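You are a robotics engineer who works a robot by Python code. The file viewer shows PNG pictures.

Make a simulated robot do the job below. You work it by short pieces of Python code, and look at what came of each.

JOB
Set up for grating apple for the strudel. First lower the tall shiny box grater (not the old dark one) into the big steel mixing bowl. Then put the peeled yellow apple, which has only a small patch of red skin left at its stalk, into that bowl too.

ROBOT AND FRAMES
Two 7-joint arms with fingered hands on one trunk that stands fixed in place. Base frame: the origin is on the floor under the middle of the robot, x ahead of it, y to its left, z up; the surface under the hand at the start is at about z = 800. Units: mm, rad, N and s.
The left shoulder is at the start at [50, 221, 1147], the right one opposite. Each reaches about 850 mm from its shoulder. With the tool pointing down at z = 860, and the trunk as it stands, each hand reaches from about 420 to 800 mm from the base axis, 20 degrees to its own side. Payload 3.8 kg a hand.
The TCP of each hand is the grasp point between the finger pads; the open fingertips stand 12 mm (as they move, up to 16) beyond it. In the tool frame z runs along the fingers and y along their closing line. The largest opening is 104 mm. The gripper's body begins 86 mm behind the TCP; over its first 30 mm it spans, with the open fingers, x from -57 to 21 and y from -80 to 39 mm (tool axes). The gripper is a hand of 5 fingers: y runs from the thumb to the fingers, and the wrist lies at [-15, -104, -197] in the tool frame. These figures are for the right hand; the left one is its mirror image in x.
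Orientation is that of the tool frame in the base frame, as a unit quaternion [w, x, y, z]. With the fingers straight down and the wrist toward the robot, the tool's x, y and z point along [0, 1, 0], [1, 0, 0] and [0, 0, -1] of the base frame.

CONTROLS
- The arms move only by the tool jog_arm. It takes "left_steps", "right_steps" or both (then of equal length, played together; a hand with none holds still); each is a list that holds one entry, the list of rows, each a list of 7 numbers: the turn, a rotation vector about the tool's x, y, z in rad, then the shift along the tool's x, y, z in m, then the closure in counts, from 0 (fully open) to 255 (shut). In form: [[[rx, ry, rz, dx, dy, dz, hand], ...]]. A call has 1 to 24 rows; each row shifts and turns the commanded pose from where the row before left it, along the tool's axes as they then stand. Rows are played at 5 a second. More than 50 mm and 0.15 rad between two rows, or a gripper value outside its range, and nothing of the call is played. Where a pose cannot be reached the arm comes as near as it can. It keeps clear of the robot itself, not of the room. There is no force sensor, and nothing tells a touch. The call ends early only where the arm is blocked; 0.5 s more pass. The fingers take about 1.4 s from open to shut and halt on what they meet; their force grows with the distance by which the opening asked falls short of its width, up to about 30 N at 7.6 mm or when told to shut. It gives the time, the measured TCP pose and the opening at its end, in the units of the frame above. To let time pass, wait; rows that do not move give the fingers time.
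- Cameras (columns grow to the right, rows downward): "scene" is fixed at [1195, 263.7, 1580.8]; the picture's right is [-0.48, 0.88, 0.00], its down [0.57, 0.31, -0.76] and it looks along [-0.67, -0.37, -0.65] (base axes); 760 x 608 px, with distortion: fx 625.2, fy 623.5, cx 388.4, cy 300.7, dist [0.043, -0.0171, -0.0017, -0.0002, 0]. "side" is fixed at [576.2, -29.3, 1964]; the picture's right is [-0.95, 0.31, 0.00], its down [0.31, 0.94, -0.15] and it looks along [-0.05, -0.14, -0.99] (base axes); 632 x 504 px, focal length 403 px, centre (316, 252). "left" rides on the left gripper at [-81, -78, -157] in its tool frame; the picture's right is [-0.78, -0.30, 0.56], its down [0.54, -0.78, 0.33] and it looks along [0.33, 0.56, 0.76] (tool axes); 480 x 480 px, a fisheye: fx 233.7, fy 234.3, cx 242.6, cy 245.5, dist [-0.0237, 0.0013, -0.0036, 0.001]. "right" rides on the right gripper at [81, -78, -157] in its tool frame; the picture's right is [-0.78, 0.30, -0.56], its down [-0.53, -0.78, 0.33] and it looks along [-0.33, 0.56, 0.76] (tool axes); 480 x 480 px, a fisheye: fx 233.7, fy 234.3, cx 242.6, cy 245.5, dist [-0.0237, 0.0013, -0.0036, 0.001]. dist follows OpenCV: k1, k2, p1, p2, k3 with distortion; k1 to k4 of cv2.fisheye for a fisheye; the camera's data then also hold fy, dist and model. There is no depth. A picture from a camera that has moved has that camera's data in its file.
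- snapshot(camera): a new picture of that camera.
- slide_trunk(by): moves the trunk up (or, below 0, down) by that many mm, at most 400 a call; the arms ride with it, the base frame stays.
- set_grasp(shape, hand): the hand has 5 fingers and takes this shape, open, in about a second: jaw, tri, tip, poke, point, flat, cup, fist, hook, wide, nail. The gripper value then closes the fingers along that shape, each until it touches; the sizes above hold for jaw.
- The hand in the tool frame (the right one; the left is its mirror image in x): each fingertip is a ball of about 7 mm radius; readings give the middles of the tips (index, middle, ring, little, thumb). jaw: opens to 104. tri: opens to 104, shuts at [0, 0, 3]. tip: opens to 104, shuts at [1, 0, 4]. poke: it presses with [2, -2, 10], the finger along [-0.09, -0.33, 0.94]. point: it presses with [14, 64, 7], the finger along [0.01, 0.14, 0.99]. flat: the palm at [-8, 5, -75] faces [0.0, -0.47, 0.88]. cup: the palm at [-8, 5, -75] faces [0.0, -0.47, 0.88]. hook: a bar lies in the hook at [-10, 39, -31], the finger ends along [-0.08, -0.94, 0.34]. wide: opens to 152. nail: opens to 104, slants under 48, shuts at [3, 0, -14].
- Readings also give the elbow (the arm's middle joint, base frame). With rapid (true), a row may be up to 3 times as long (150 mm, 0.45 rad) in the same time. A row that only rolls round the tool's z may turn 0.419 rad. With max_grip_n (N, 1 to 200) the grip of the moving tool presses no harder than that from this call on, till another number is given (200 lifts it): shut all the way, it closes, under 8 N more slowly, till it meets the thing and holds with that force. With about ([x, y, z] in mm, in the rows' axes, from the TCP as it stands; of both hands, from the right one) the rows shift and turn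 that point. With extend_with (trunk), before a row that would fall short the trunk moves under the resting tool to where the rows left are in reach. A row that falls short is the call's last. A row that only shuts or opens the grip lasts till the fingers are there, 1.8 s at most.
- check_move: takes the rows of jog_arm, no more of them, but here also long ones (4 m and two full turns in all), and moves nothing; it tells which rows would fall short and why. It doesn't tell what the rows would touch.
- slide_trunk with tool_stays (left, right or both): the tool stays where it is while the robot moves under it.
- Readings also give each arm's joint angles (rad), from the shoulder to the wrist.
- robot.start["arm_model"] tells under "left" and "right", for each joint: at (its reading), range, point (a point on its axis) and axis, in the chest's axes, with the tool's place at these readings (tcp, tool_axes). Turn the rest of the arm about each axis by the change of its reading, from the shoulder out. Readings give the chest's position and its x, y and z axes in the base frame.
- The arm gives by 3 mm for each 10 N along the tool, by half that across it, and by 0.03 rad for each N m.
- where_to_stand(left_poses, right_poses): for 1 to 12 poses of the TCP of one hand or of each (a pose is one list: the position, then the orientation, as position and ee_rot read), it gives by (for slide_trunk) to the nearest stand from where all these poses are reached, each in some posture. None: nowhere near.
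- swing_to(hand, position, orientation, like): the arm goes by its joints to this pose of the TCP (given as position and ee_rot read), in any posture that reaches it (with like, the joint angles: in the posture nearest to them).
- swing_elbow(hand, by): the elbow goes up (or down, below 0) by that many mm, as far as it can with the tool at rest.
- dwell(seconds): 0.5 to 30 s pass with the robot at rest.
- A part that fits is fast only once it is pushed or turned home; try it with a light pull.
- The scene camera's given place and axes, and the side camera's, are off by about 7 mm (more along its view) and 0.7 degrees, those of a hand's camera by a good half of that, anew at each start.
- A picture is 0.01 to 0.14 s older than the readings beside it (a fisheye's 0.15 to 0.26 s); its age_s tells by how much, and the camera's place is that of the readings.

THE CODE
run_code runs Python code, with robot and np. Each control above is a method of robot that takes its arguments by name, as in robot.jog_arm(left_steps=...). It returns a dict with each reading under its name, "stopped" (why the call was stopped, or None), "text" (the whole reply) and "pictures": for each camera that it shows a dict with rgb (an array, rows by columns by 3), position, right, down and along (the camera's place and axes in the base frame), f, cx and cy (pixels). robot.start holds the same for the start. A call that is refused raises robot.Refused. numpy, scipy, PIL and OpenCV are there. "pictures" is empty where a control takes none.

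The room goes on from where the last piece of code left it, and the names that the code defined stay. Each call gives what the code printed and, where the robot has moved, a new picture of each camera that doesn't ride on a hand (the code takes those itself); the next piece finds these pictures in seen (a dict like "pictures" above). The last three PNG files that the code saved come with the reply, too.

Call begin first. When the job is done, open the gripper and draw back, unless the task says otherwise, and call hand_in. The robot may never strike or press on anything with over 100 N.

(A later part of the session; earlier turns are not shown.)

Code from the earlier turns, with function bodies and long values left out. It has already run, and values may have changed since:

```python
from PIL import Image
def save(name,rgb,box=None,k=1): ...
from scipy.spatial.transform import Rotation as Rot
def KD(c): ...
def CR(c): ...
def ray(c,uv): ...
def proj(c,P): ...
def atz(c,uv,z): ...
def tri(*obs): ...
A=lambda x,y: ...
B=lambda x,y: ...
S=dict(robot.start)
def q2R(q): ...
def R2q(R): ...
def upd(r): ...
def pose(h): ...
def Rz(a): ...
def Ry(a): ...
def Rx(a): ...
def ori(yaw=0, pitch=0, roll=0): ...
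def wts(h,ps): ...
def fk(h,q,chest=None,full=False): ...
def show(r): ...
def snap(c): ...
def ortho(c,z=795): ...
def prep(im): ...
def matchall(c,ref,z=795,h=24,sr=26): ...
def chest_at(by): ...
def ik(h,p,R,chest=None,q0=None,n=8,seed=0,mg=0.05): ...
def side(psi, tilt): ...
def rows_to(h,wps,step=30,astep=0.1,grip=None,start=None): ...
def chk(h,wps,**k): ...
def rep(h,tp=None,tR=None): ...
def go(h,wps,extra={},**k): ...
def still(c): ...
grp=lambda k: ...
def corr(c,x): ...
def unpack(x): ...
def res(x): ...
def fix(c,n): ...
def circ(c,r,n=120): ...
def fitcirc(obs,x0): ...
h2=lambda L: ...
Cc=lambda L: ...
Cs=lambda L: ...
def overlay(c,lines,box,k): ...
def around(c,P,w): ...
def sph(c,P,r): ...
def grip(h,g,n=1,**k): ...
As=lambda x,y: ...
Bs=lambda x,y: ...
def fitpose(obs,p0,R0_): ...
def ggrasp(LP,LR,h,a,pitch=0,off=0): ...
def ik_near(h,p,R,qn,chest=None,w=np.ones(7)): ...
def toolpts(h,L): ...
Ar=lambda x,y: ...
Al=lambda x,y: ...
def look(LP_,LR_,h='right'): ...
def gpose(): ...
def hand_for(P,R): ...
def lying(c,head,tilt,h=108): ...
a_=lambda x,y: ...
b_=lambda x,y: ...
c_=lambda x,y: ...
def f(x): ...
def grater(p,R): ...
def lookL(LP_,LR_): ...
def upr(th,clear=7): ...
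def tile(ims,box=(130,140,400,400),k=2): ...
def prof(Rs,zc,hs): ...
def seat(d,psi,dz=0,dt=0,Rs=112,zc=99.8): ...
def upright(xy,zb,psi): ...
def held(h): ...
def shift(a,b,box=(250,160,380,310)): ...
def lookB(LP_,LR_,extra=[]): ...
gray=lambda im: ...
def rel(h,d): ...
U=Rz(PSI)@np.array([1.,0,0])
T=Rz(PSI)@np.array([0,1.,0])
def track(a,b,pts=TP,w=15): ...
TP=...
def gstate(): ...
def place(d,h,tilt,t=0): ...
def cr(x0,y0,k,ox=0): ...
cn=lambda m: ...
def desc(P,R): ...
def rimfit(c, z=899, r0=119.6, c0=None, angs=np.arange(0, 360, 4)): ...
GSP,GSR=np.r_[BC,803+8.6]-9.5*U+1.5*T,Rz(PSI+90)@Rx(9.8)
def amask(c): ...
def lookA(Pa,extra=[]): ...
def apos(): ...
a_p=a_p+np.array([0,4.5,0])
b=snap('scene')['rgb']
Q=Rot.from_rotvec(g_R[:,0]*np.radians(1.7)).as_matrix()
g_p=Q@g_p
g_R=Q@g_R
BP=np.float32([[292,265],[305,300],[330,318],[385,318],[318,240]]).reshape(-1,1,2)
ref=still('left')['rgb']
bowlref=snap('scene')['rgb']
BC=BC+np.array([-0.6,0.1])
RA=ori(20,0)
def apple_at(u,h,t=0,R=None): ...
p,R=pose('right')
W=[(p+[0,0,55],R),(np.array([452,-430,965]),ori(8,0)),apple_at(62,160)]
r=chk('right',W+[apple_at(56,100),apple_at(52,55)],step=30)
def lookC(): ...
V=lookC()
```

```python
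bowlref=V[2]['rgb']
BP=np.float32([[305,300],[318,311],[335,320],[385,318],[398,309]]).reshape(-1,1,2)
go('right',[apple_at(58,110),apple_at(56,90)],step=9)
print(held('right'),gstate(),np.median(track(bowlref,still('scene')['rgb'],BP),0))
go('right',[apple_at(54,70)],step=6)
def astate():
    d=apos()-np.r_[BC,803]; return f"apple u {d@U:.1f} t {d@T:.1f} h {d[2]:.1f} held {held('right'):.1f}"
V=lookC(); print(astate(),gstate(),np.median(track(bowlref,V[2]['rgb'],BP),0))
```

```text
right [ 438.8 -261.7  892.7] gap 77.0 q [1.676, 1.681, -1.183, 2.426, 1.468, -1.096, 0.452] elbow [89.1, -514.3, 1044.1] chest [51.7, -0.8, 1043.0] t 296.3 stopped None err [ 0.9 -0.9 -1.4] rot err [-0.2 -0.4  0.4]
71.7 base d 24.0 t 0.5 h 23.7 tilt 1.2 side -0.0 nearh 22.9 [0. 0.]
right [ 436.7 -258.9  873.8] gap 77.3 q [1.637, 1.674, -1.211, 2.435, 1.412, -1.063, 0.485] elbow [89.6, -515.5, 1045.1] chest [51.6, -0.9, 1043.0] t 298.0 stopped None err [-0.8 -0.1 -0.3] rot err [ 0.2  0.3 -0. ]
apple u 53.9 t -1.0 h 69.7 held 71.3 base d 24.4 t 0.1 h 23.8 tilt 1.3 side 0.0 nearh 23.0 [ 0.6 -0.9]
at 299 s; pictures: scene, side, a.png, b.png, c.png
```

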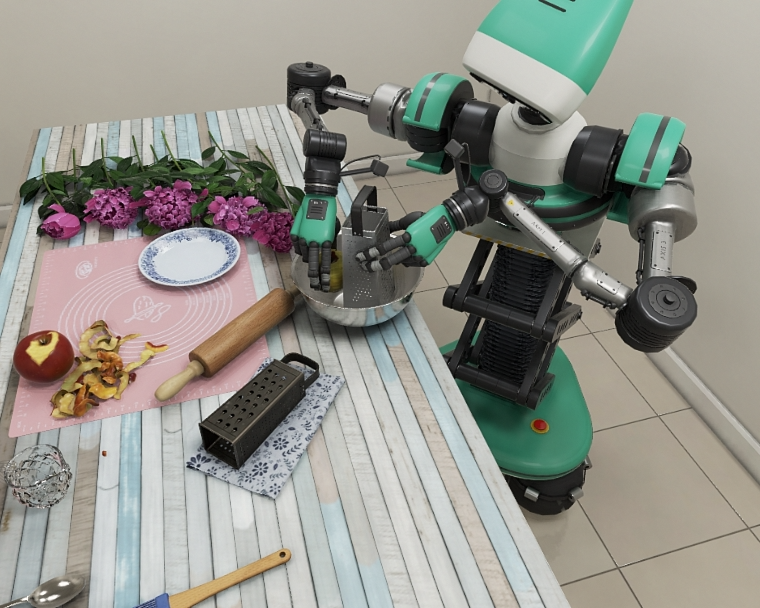

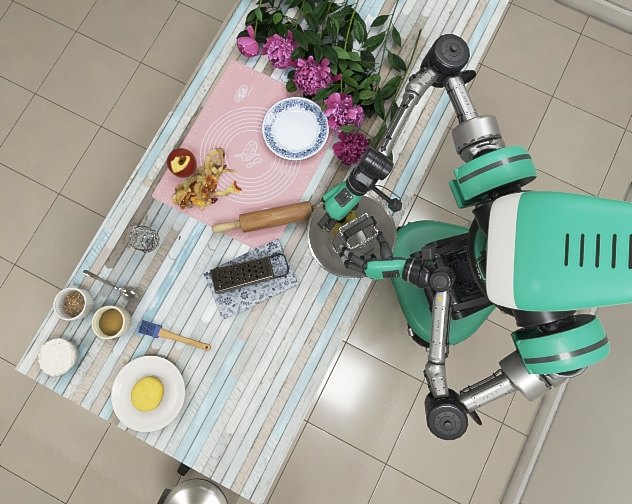

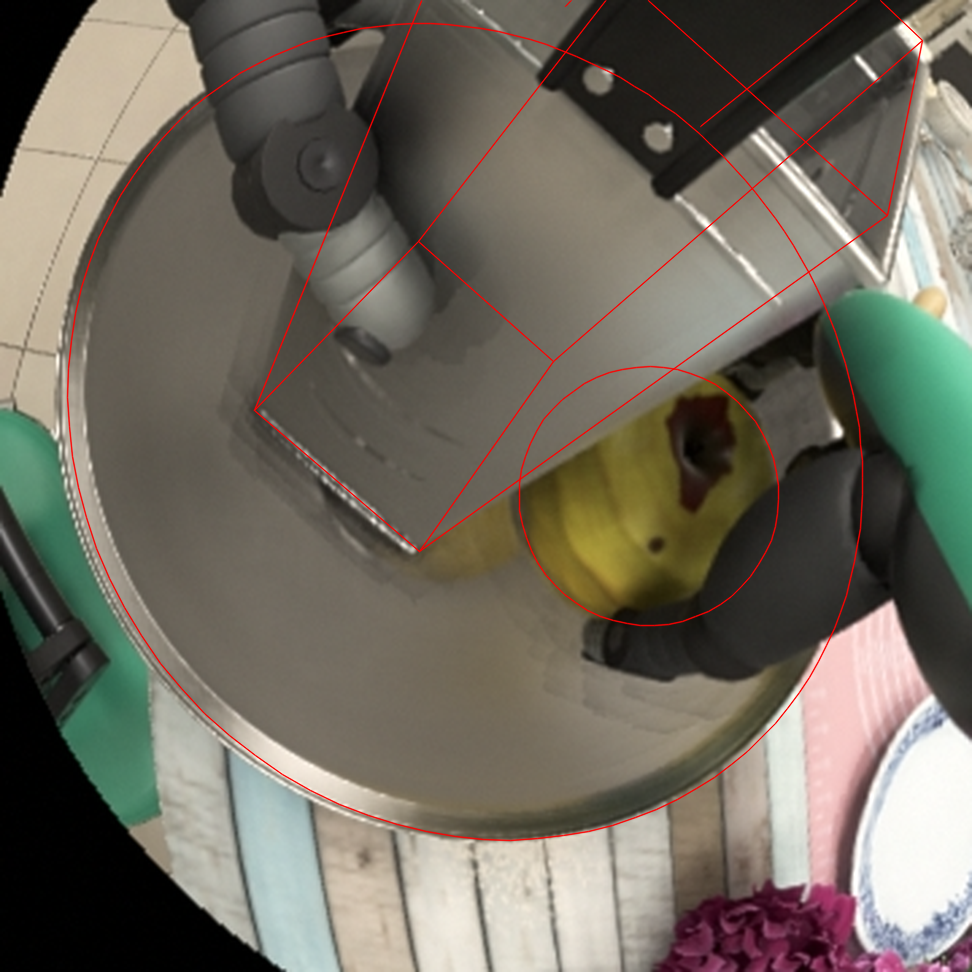

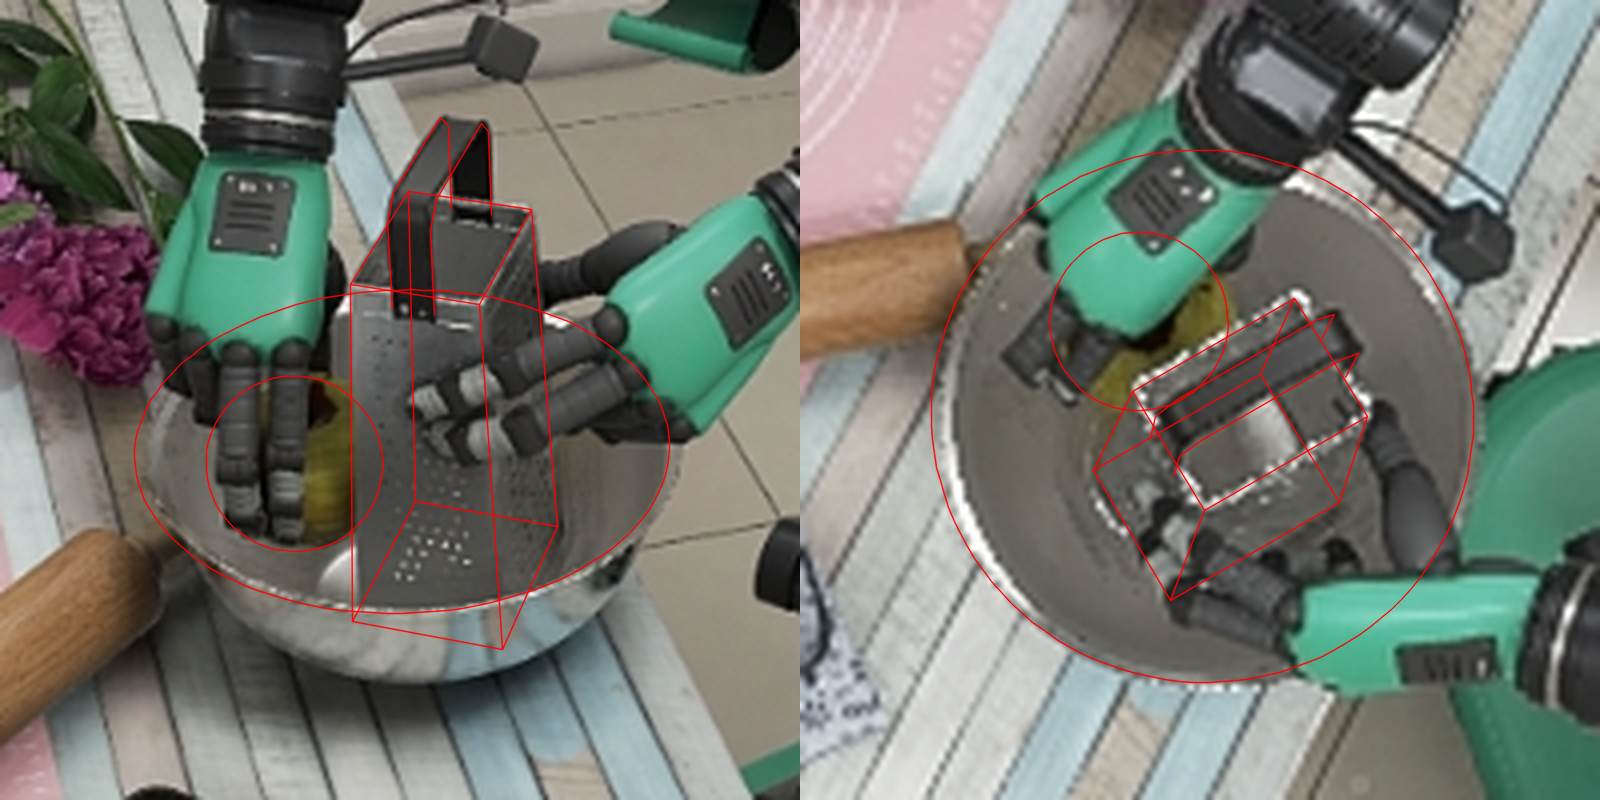

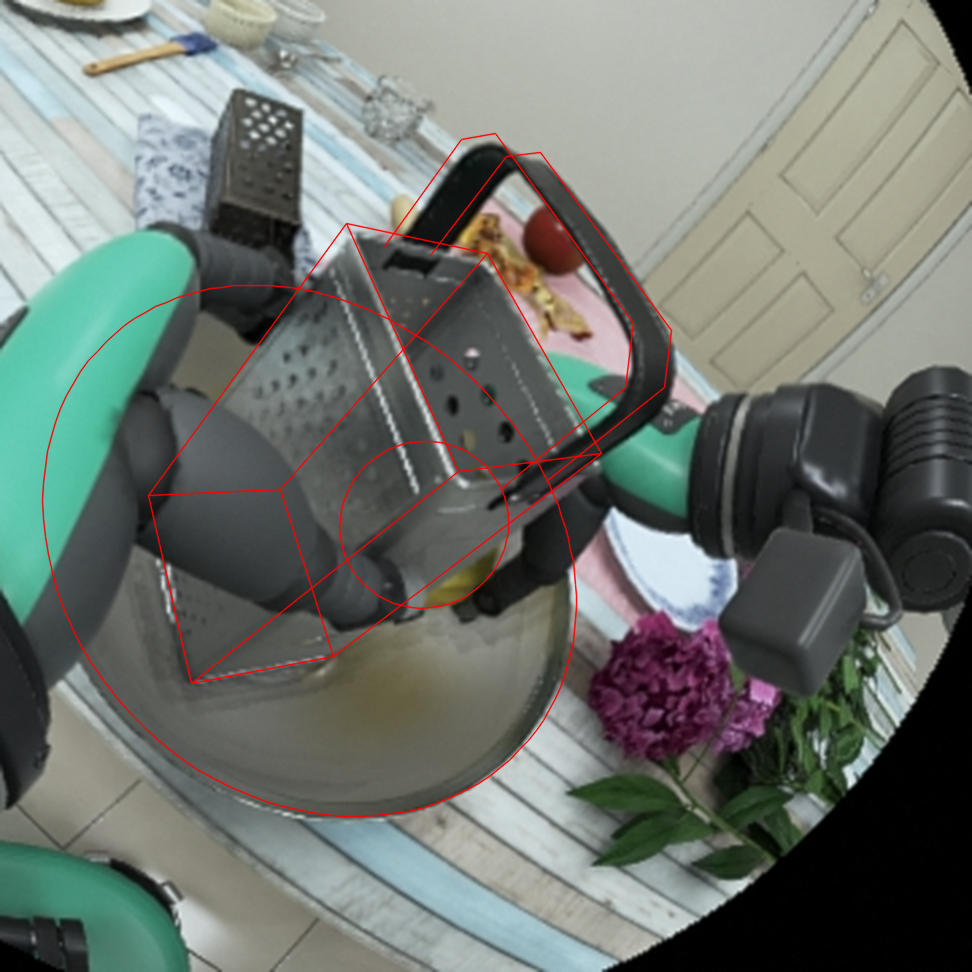

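```python
l,r,s,d=V
print(rimfit(d),rimfit(r),rimfit(l))
def rimouter(c,ref,angs):
    pass
A0=np.array(Image.fromarray(bowlref).crop((280,220,440,340)).resize((960,720),Image.LANCZOS)); A1=np.array(Image.fromarray(s['rgb']).crop((280,220,440,340)).resize((960,720),Image.LANCZOS))
save('a.png',np.hstack([A0,A1]))
rr=r['rgb'].astype(float); rr=np.clip(255*(rr/255)**0.7*1.15,0,255)
save('b.png',rr,(130,190,330,390),5)
print(S['right_fingertips'],S['left_fingertips'])
```

```text
(array([ 426.7, -197.8,  113.4]), 62, np.float64(0.84)) (array([ 427.9, -200.2,  113.8]), 47, np.float64(0.85)) (array([ 425.6, -203.9,  114.8]), 30, np.float64(0.64))
[[8.9, 44.8, 4.5], [-9.2, 43.0, 4.6], [-24.3, -4.1, -64.1], [-37.2, -4.6, -71.1], [0.7, -41.7, 4.0]] [[-9.7, 49.0, 5.4], [10.6, 47.9, 5.4], [25.3, -4.0, -64.9], [37.0, -5.8, -69.1], [1.4, -47.1, 4.1]]
at 299 s; pictures: a.png, b.png
```

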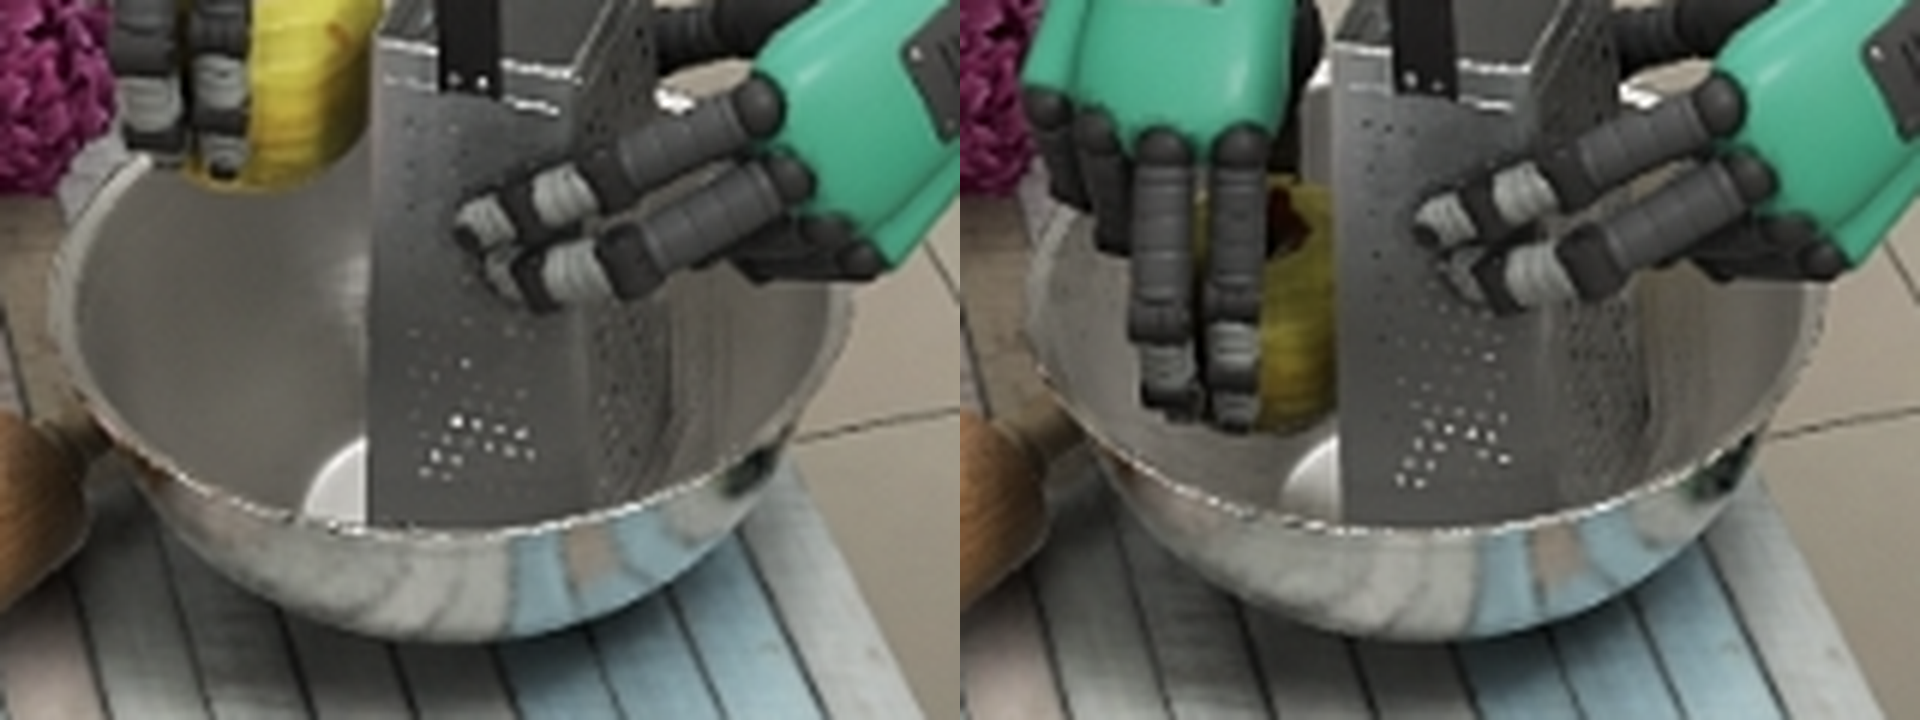

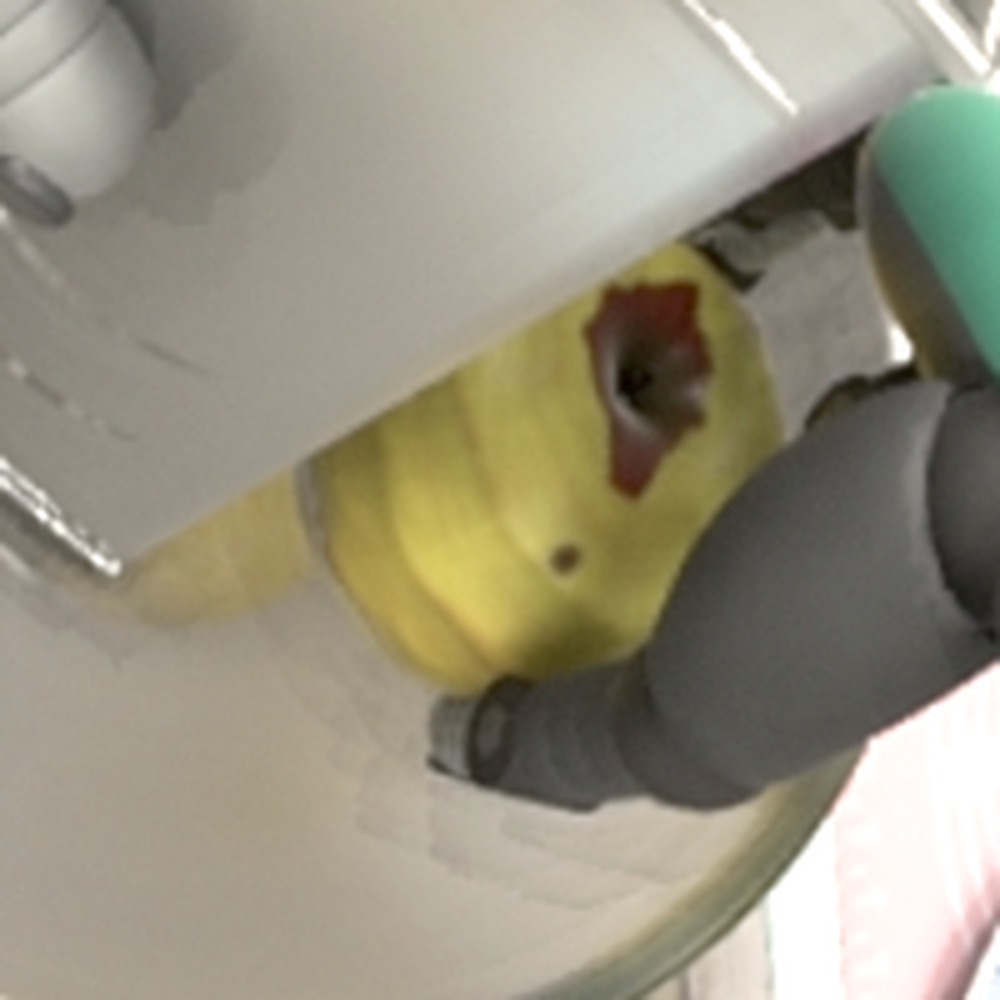

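```python
BC=np.array([424.8,-199.8])
BP=np.float32([[291,272],[423,275],[300,293],[345,326],[365,326],[355,308]]).reshape(-1,1,2)
def edges(im):
    g=gray(im).astype(float)
    def e(prof,x0):
        dv=np.abs(np.gradient(prof)); k=np.arange(len(prof)); w=dv**4; return x0+(w*k).sum()/w.sum()
    return np.array([e(g[277:283,416:430].mean(0),416),e(g[302:315,345:365].mean(1),302),e(g[296:304,336:349].mean(0),336)]).round(2)
s0=snap('scene')['rgb']; r0=snap('right')['rgb']; l0=snap('left')['rgb']
AT=np.float32([[257,266],[243,302],[256,288]]).reshape(-1,1,2)
def status():
    s=still('scene')['rgb']; r=snap('right')['rgb']; l=snap('left')['rgb']
    tb=track(s0,s,BP); ta=track(r0,r,AT,11); tg=track(l0,l,TP[:4],11)
    print(astate(),'| bowl x',tb[1,0],'y',tb[3:,1].mean().round(1),'| apple',ta.mean(0).round(1),'| grater',tg.mean(0).round(1)); return tb,ta,tg
rel('right',2*U); tb0=status()[0]
for i in range(7):
    rel('right',[0,0,-2]); tb,ta,tg=status()
    if abs(tb[1,0]-tb0[1,0])>0.6 or np.hypot(*ta.mean(0))>1.2: break
V=lookC()
```

```text
apple u 58.3 t 4.1 h 70.2 held 71.0 | bowl x -0.2 y -0.0 | apple [-1.6 -1.2] | grater [ 0.1 -0.5]
apple u 58.5 t 3.3 h 68.2 held 72.7 | bowl x -0.3 y -0.0 | apple [-1.  -0.6] | grater [ 0.1 -0.8]
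at 301 s; pictures: scene, side, a.png, b.png, c.png
```

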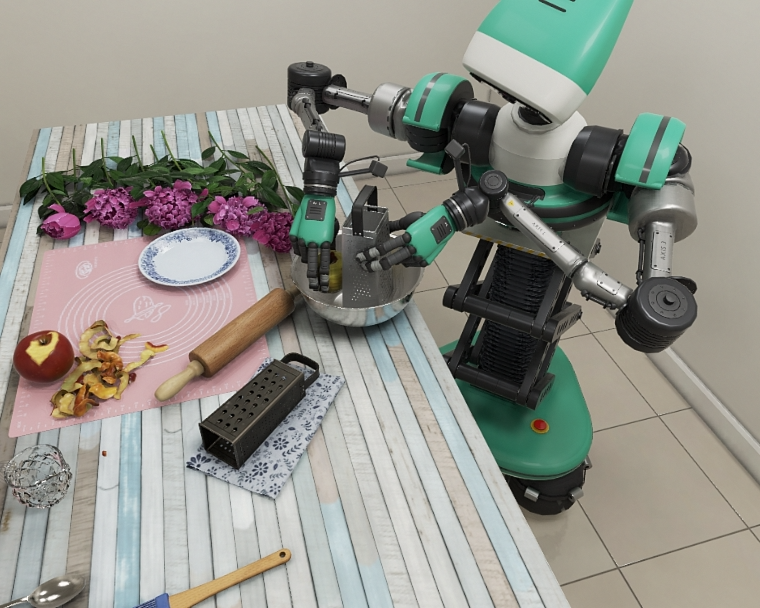

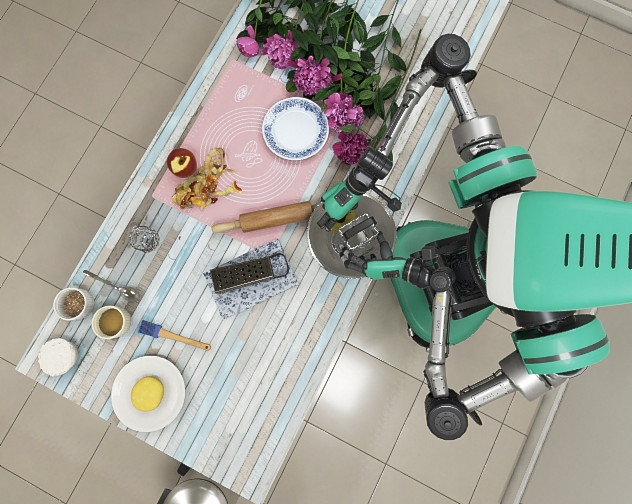

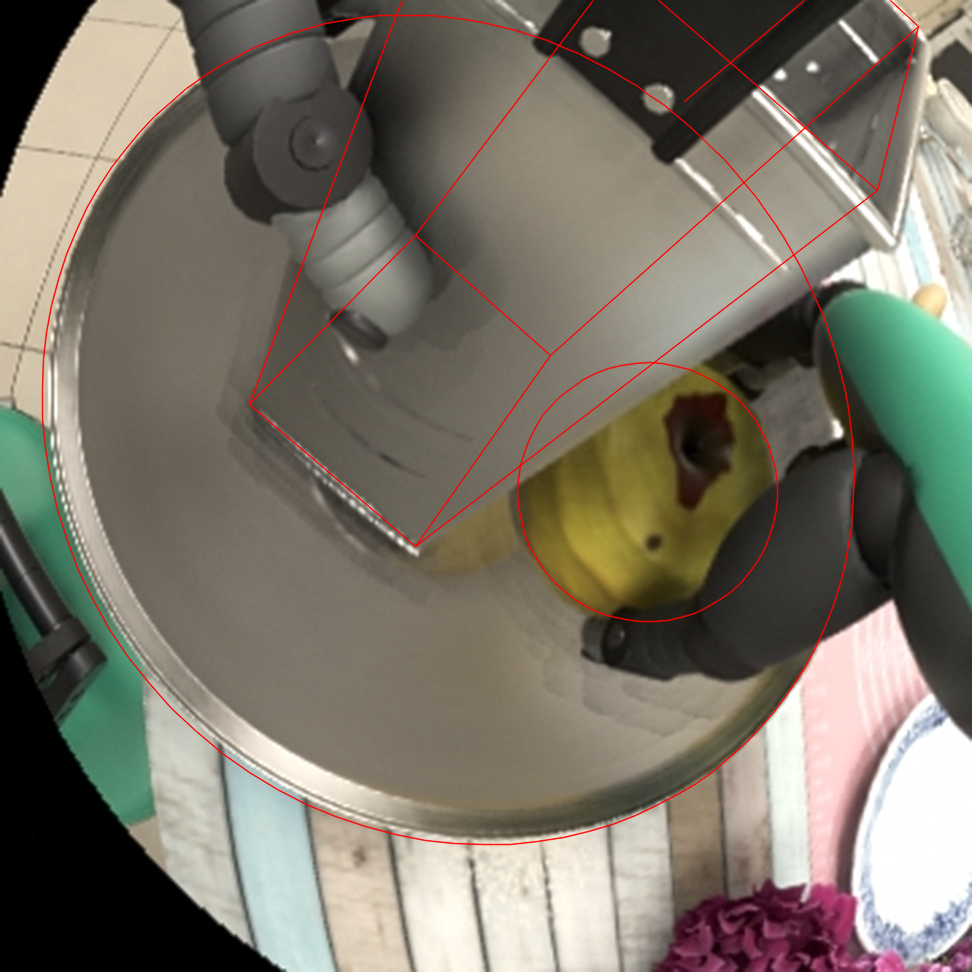

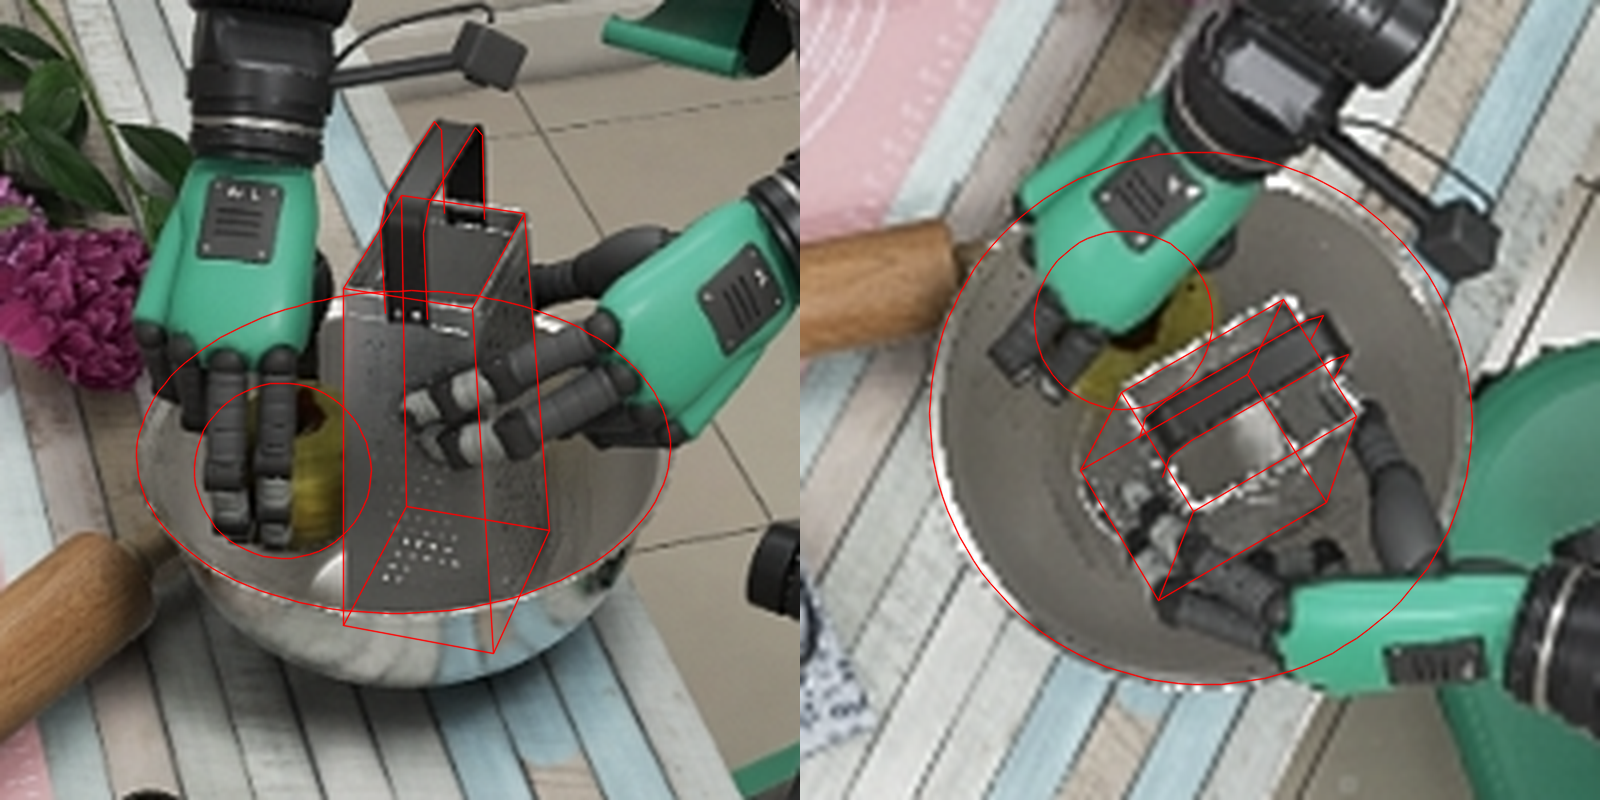

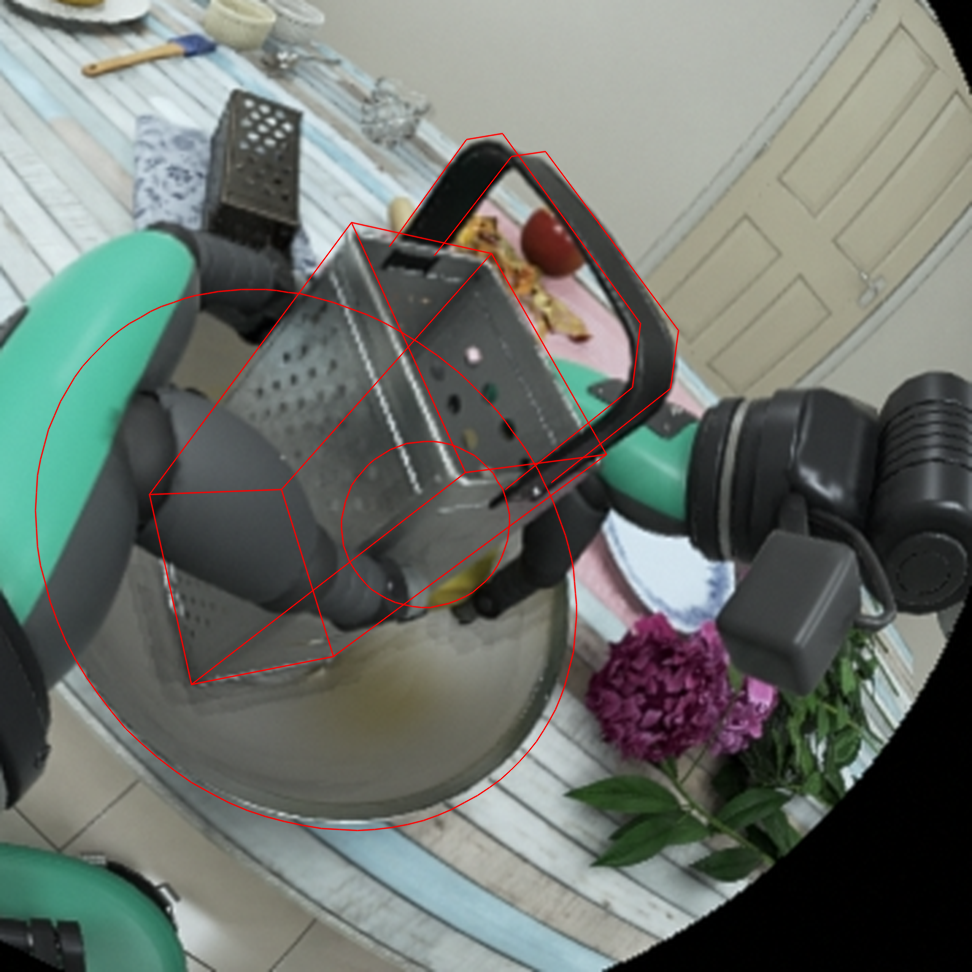

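```python
s0=snap('scene')['rgb']; r0=snap('right')['rgb']; l0=snap('left')['rgb']
for i in range(6):
    rel('right',[0,0,-2]); tb,ta,tg=status()
    if abs(tb[1,0])>0.6 or abs(tb[3:,1].mean())>0.6 or np.hypot(*ta.mean(0))>1.8: break
V=lookC()
```

```text
apple u 58.3 t 4.5 h 66.7 held 71.6 | bowl x -0.0 y 0.0 | apple [0.4 0.2] | grater [-0.6  0.2]
apple u 58.4 t 3.6 h 64.3 held 71.6 | bowl x -0.0 y 0.0 | apple [0.7 0.2] | grater [-0.4  0.5]
apple u 57.5 t 3.8 h 61.8 held 71.6 | bowl x -0.0 y 0.0 | apple [0.3 0.4] | grater [-0.5  0.3]
apple u 57.8 t 3.4 h 57.9 held 71.6 | bowl x -0.0 y 0.0 | apple [0.4 0.6] | grater [-0.6  0.4]
apple u 58.5 t 2.5 h 58.4 held 71.2 | bowl x -0.1 y 0.1 | apple [0.5 0.4] | grater [-0.3  0.3]
apple u 56.9 t 3.0 h 57.2 held 71.3 | bowl x -0.6 y 0.0 | apple [0.8 0.5] | grater [-0.6  1. ]
at 308 s; pictures: scene, side, a.png, b.png, c.png
```

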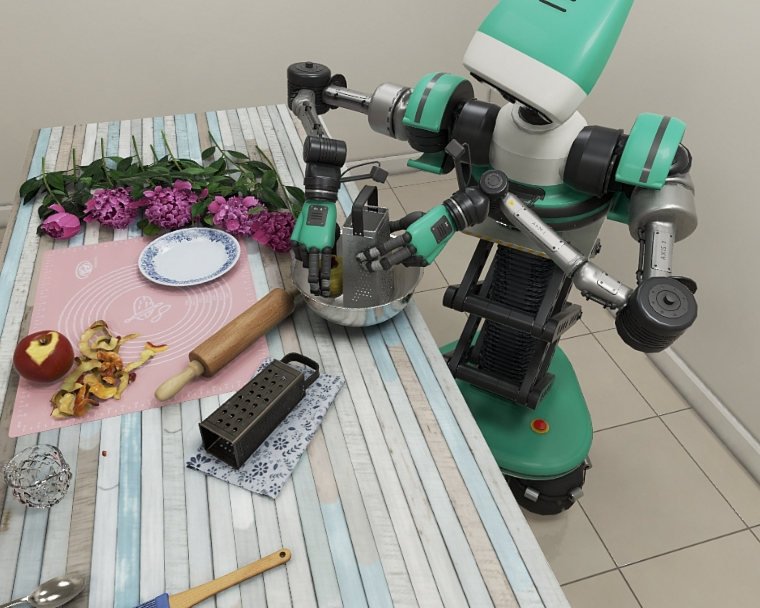

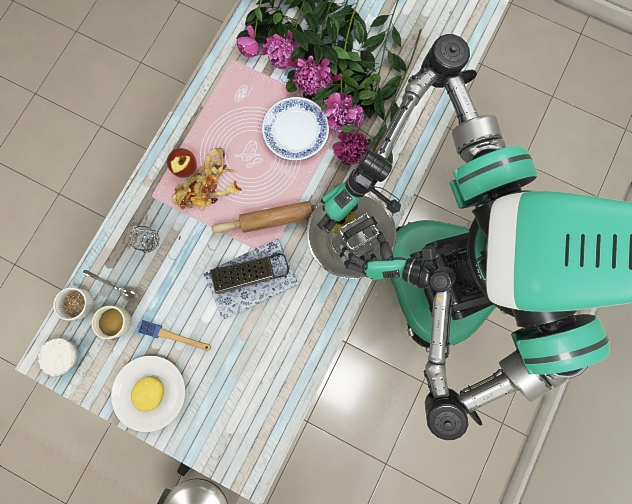

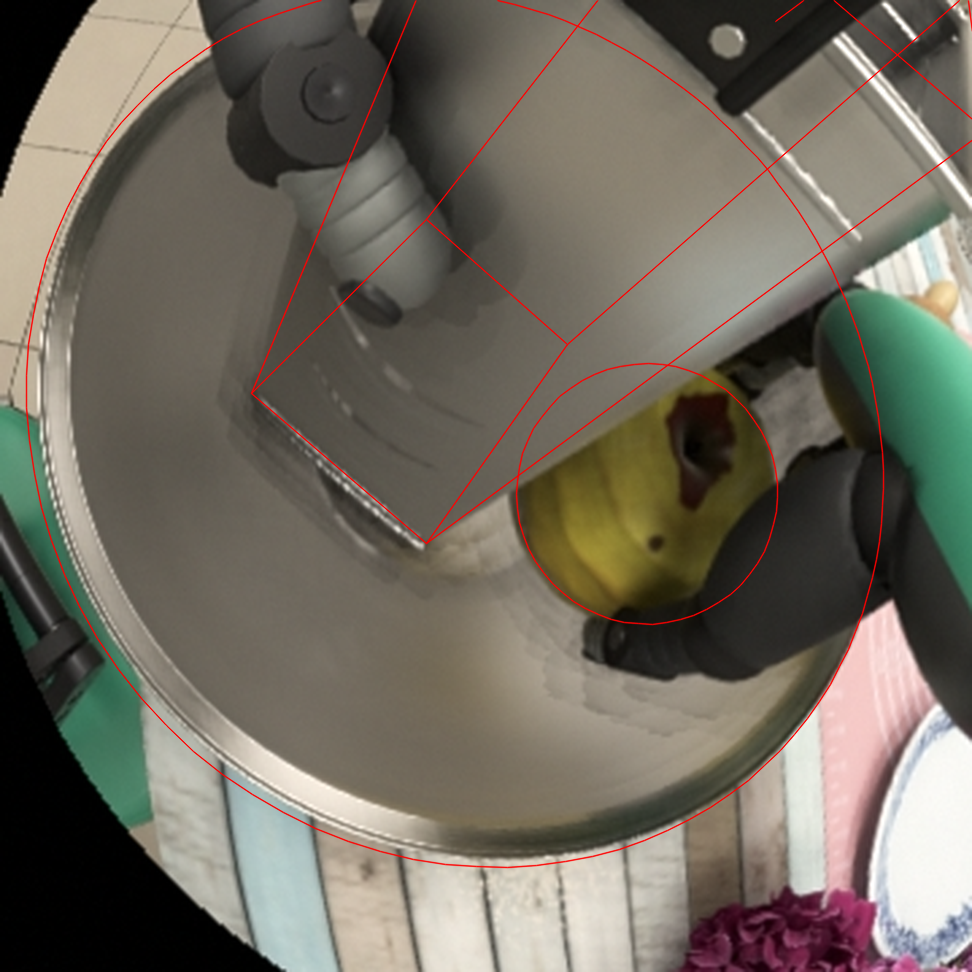

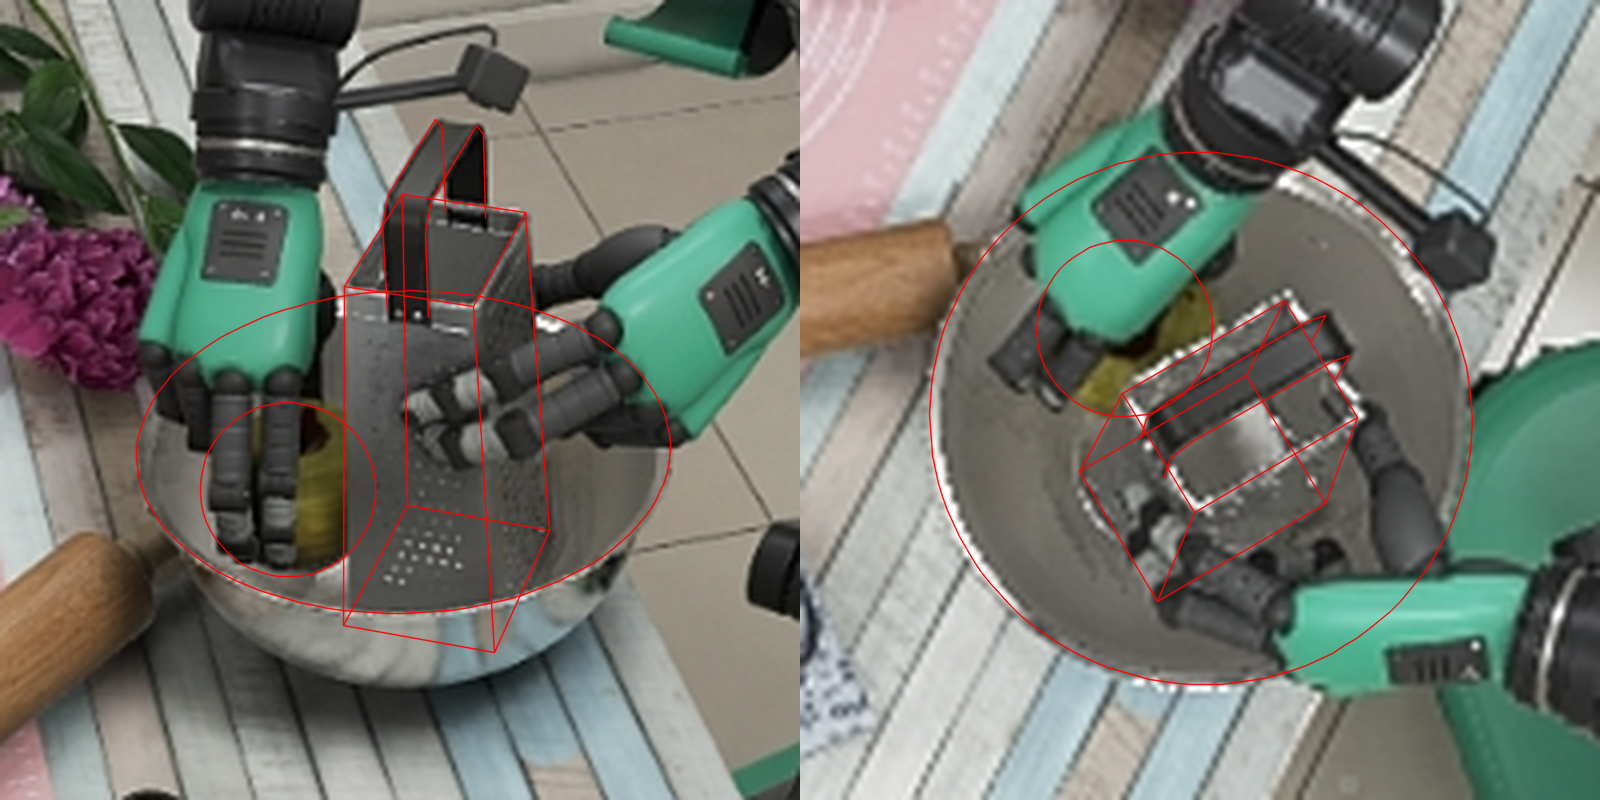

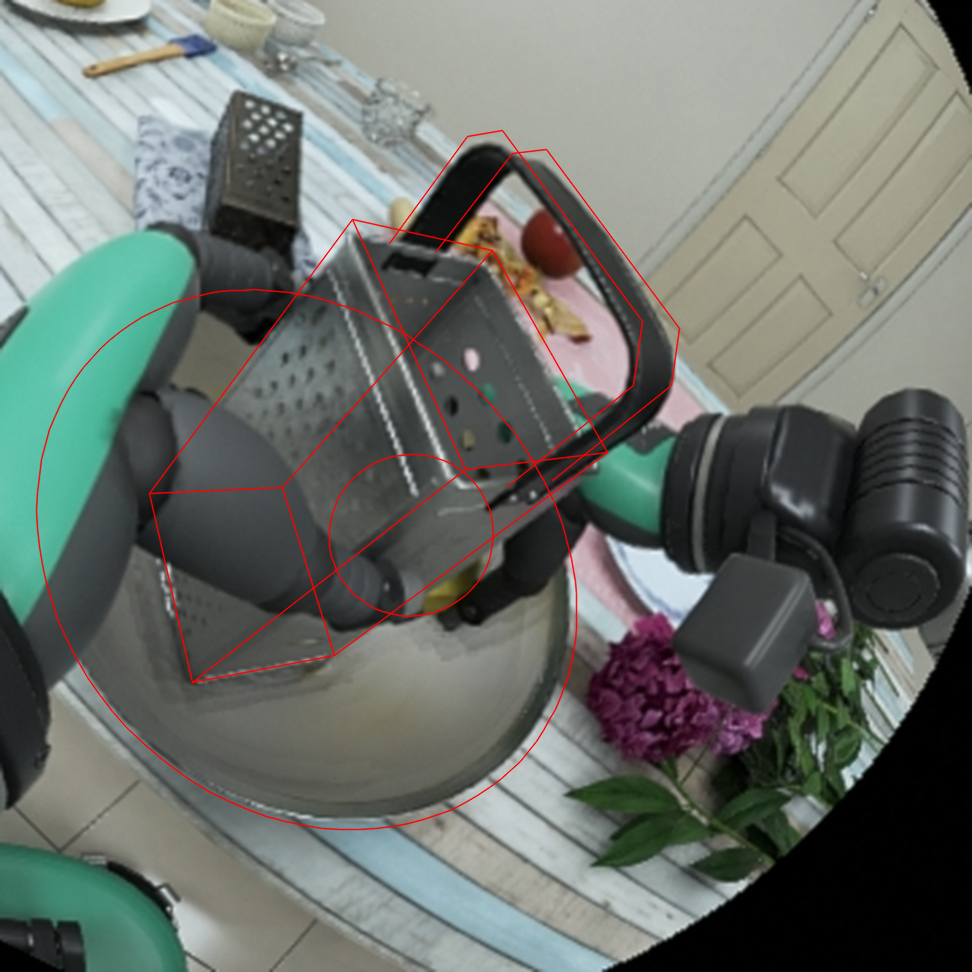

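```python
s0=snap('scene')['rgb']; r0=snap('right')['rgb']; l0=snap('left')['rgb']
HP=np.float32([[359,228],[368,192],[380,211]]).reshape(-1,1,2)
def st2():
    s=still('scene')['rgb']; r=snap('right')['rgb']
    print('handle',track(s0,s,HP,11).tolist(),'bowl',track(s0,s,BP)[[1,3,4]].tolist(),'apple',track(r0,r,AT,11).mean(0).round(1),'L',round(held('left'),1),'R',round(held('right'),1))
grip('left',255,1,max_grip_n=8); st2()
grip('left',255,1,max_grip_n=3); st2()
grip('left',38,1); st2()
upd(robot.dwell(seconds=2)); st2()
V=lookC()
```

```text
left [ 419.9 -168.2  952.9] gap 90.2 q [1.491, 0.351, -1.347, 2.334, 0.264, -1.403, 2.445] elbow [356.6, 294.4, 936.6] chest [52.7, 1.0, 1043.9] t 308.8 stopped None
[[-7.3, 49.9, 4.2], [8.9, 48.8, 5.5], [24.5, -4.4, -65.8], [36.7, -4.8, -70.0], [1.3, -48.2, 3.6]]
handle [[-0.9, 0.3], [-1.6, 0.7], [-1.2, -0.2]] bowl [[-0.2, 0.0], [-0.0, 0.0], [-0.1, -0.1]] apple [-0.6 -0.1] L 84.0 R 71.3
left [ 419.9 -168.1  953.4] gap 96.0 q [1.491, 0.353, -1.346, 2.334, 0.262, -1.401, 2.447] elbow [359.0, 295.1, 935.0] chest [52.7, 1.0, 1044.0] t 310.0 stopped None
[[-9.3, 56.0, 4.0], [8.6, 51.7, 5.7], [25.3, -5.4, -65.5], [36.9, -5.9, -70.0], [1.2, -53.0, 3.0]]
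handle [[-0.9, -0.7], [-2.3, -0.1], [-1.5, -0.8]] bowl [[-0.0, -0.5], [-0.1, -0.2], [-0.1, -0.3]] apple [-1.1 -0.5] L 92.9 R 72.2
left [ 419.8 -168.6  953.3] gap 95.2 q [1.491, 0.353, -1.346, 2.334, 0.262, -1.401, 2.445] elbow [359.4, 294.1, 937.2] chest [52.7, 1.2, 1044.0] t 310.8 stopped None
[[-9.0, 54.3, 4.3], [9.0, 53.0, 3.8], [25.0, -6.1, -62.0], [35.9, -7.1, -67.2], [0.3, -53.7, 3.0]]
handle [[-1.0, -1.5], [-3.4, -0.3], [-2.4, -1.3]] bowl [[-0.1, -0.3], [-0.1, -0.4], [-0.1, -0.4]] apple [-1.  -0.7] L 92.4 R 71.9
handle [[-1.0, -1.5], [-3.6, -0.3], [-2.5, -1.5]] bowl [[-0.2, -0.6], [-0.1, -0.6], [-0.2, -0.5]] apple [-0.8 -0.2] L 92.4 R 71.2
at 314 s; pictures: scene, side, a.png, b.png, c.png
```

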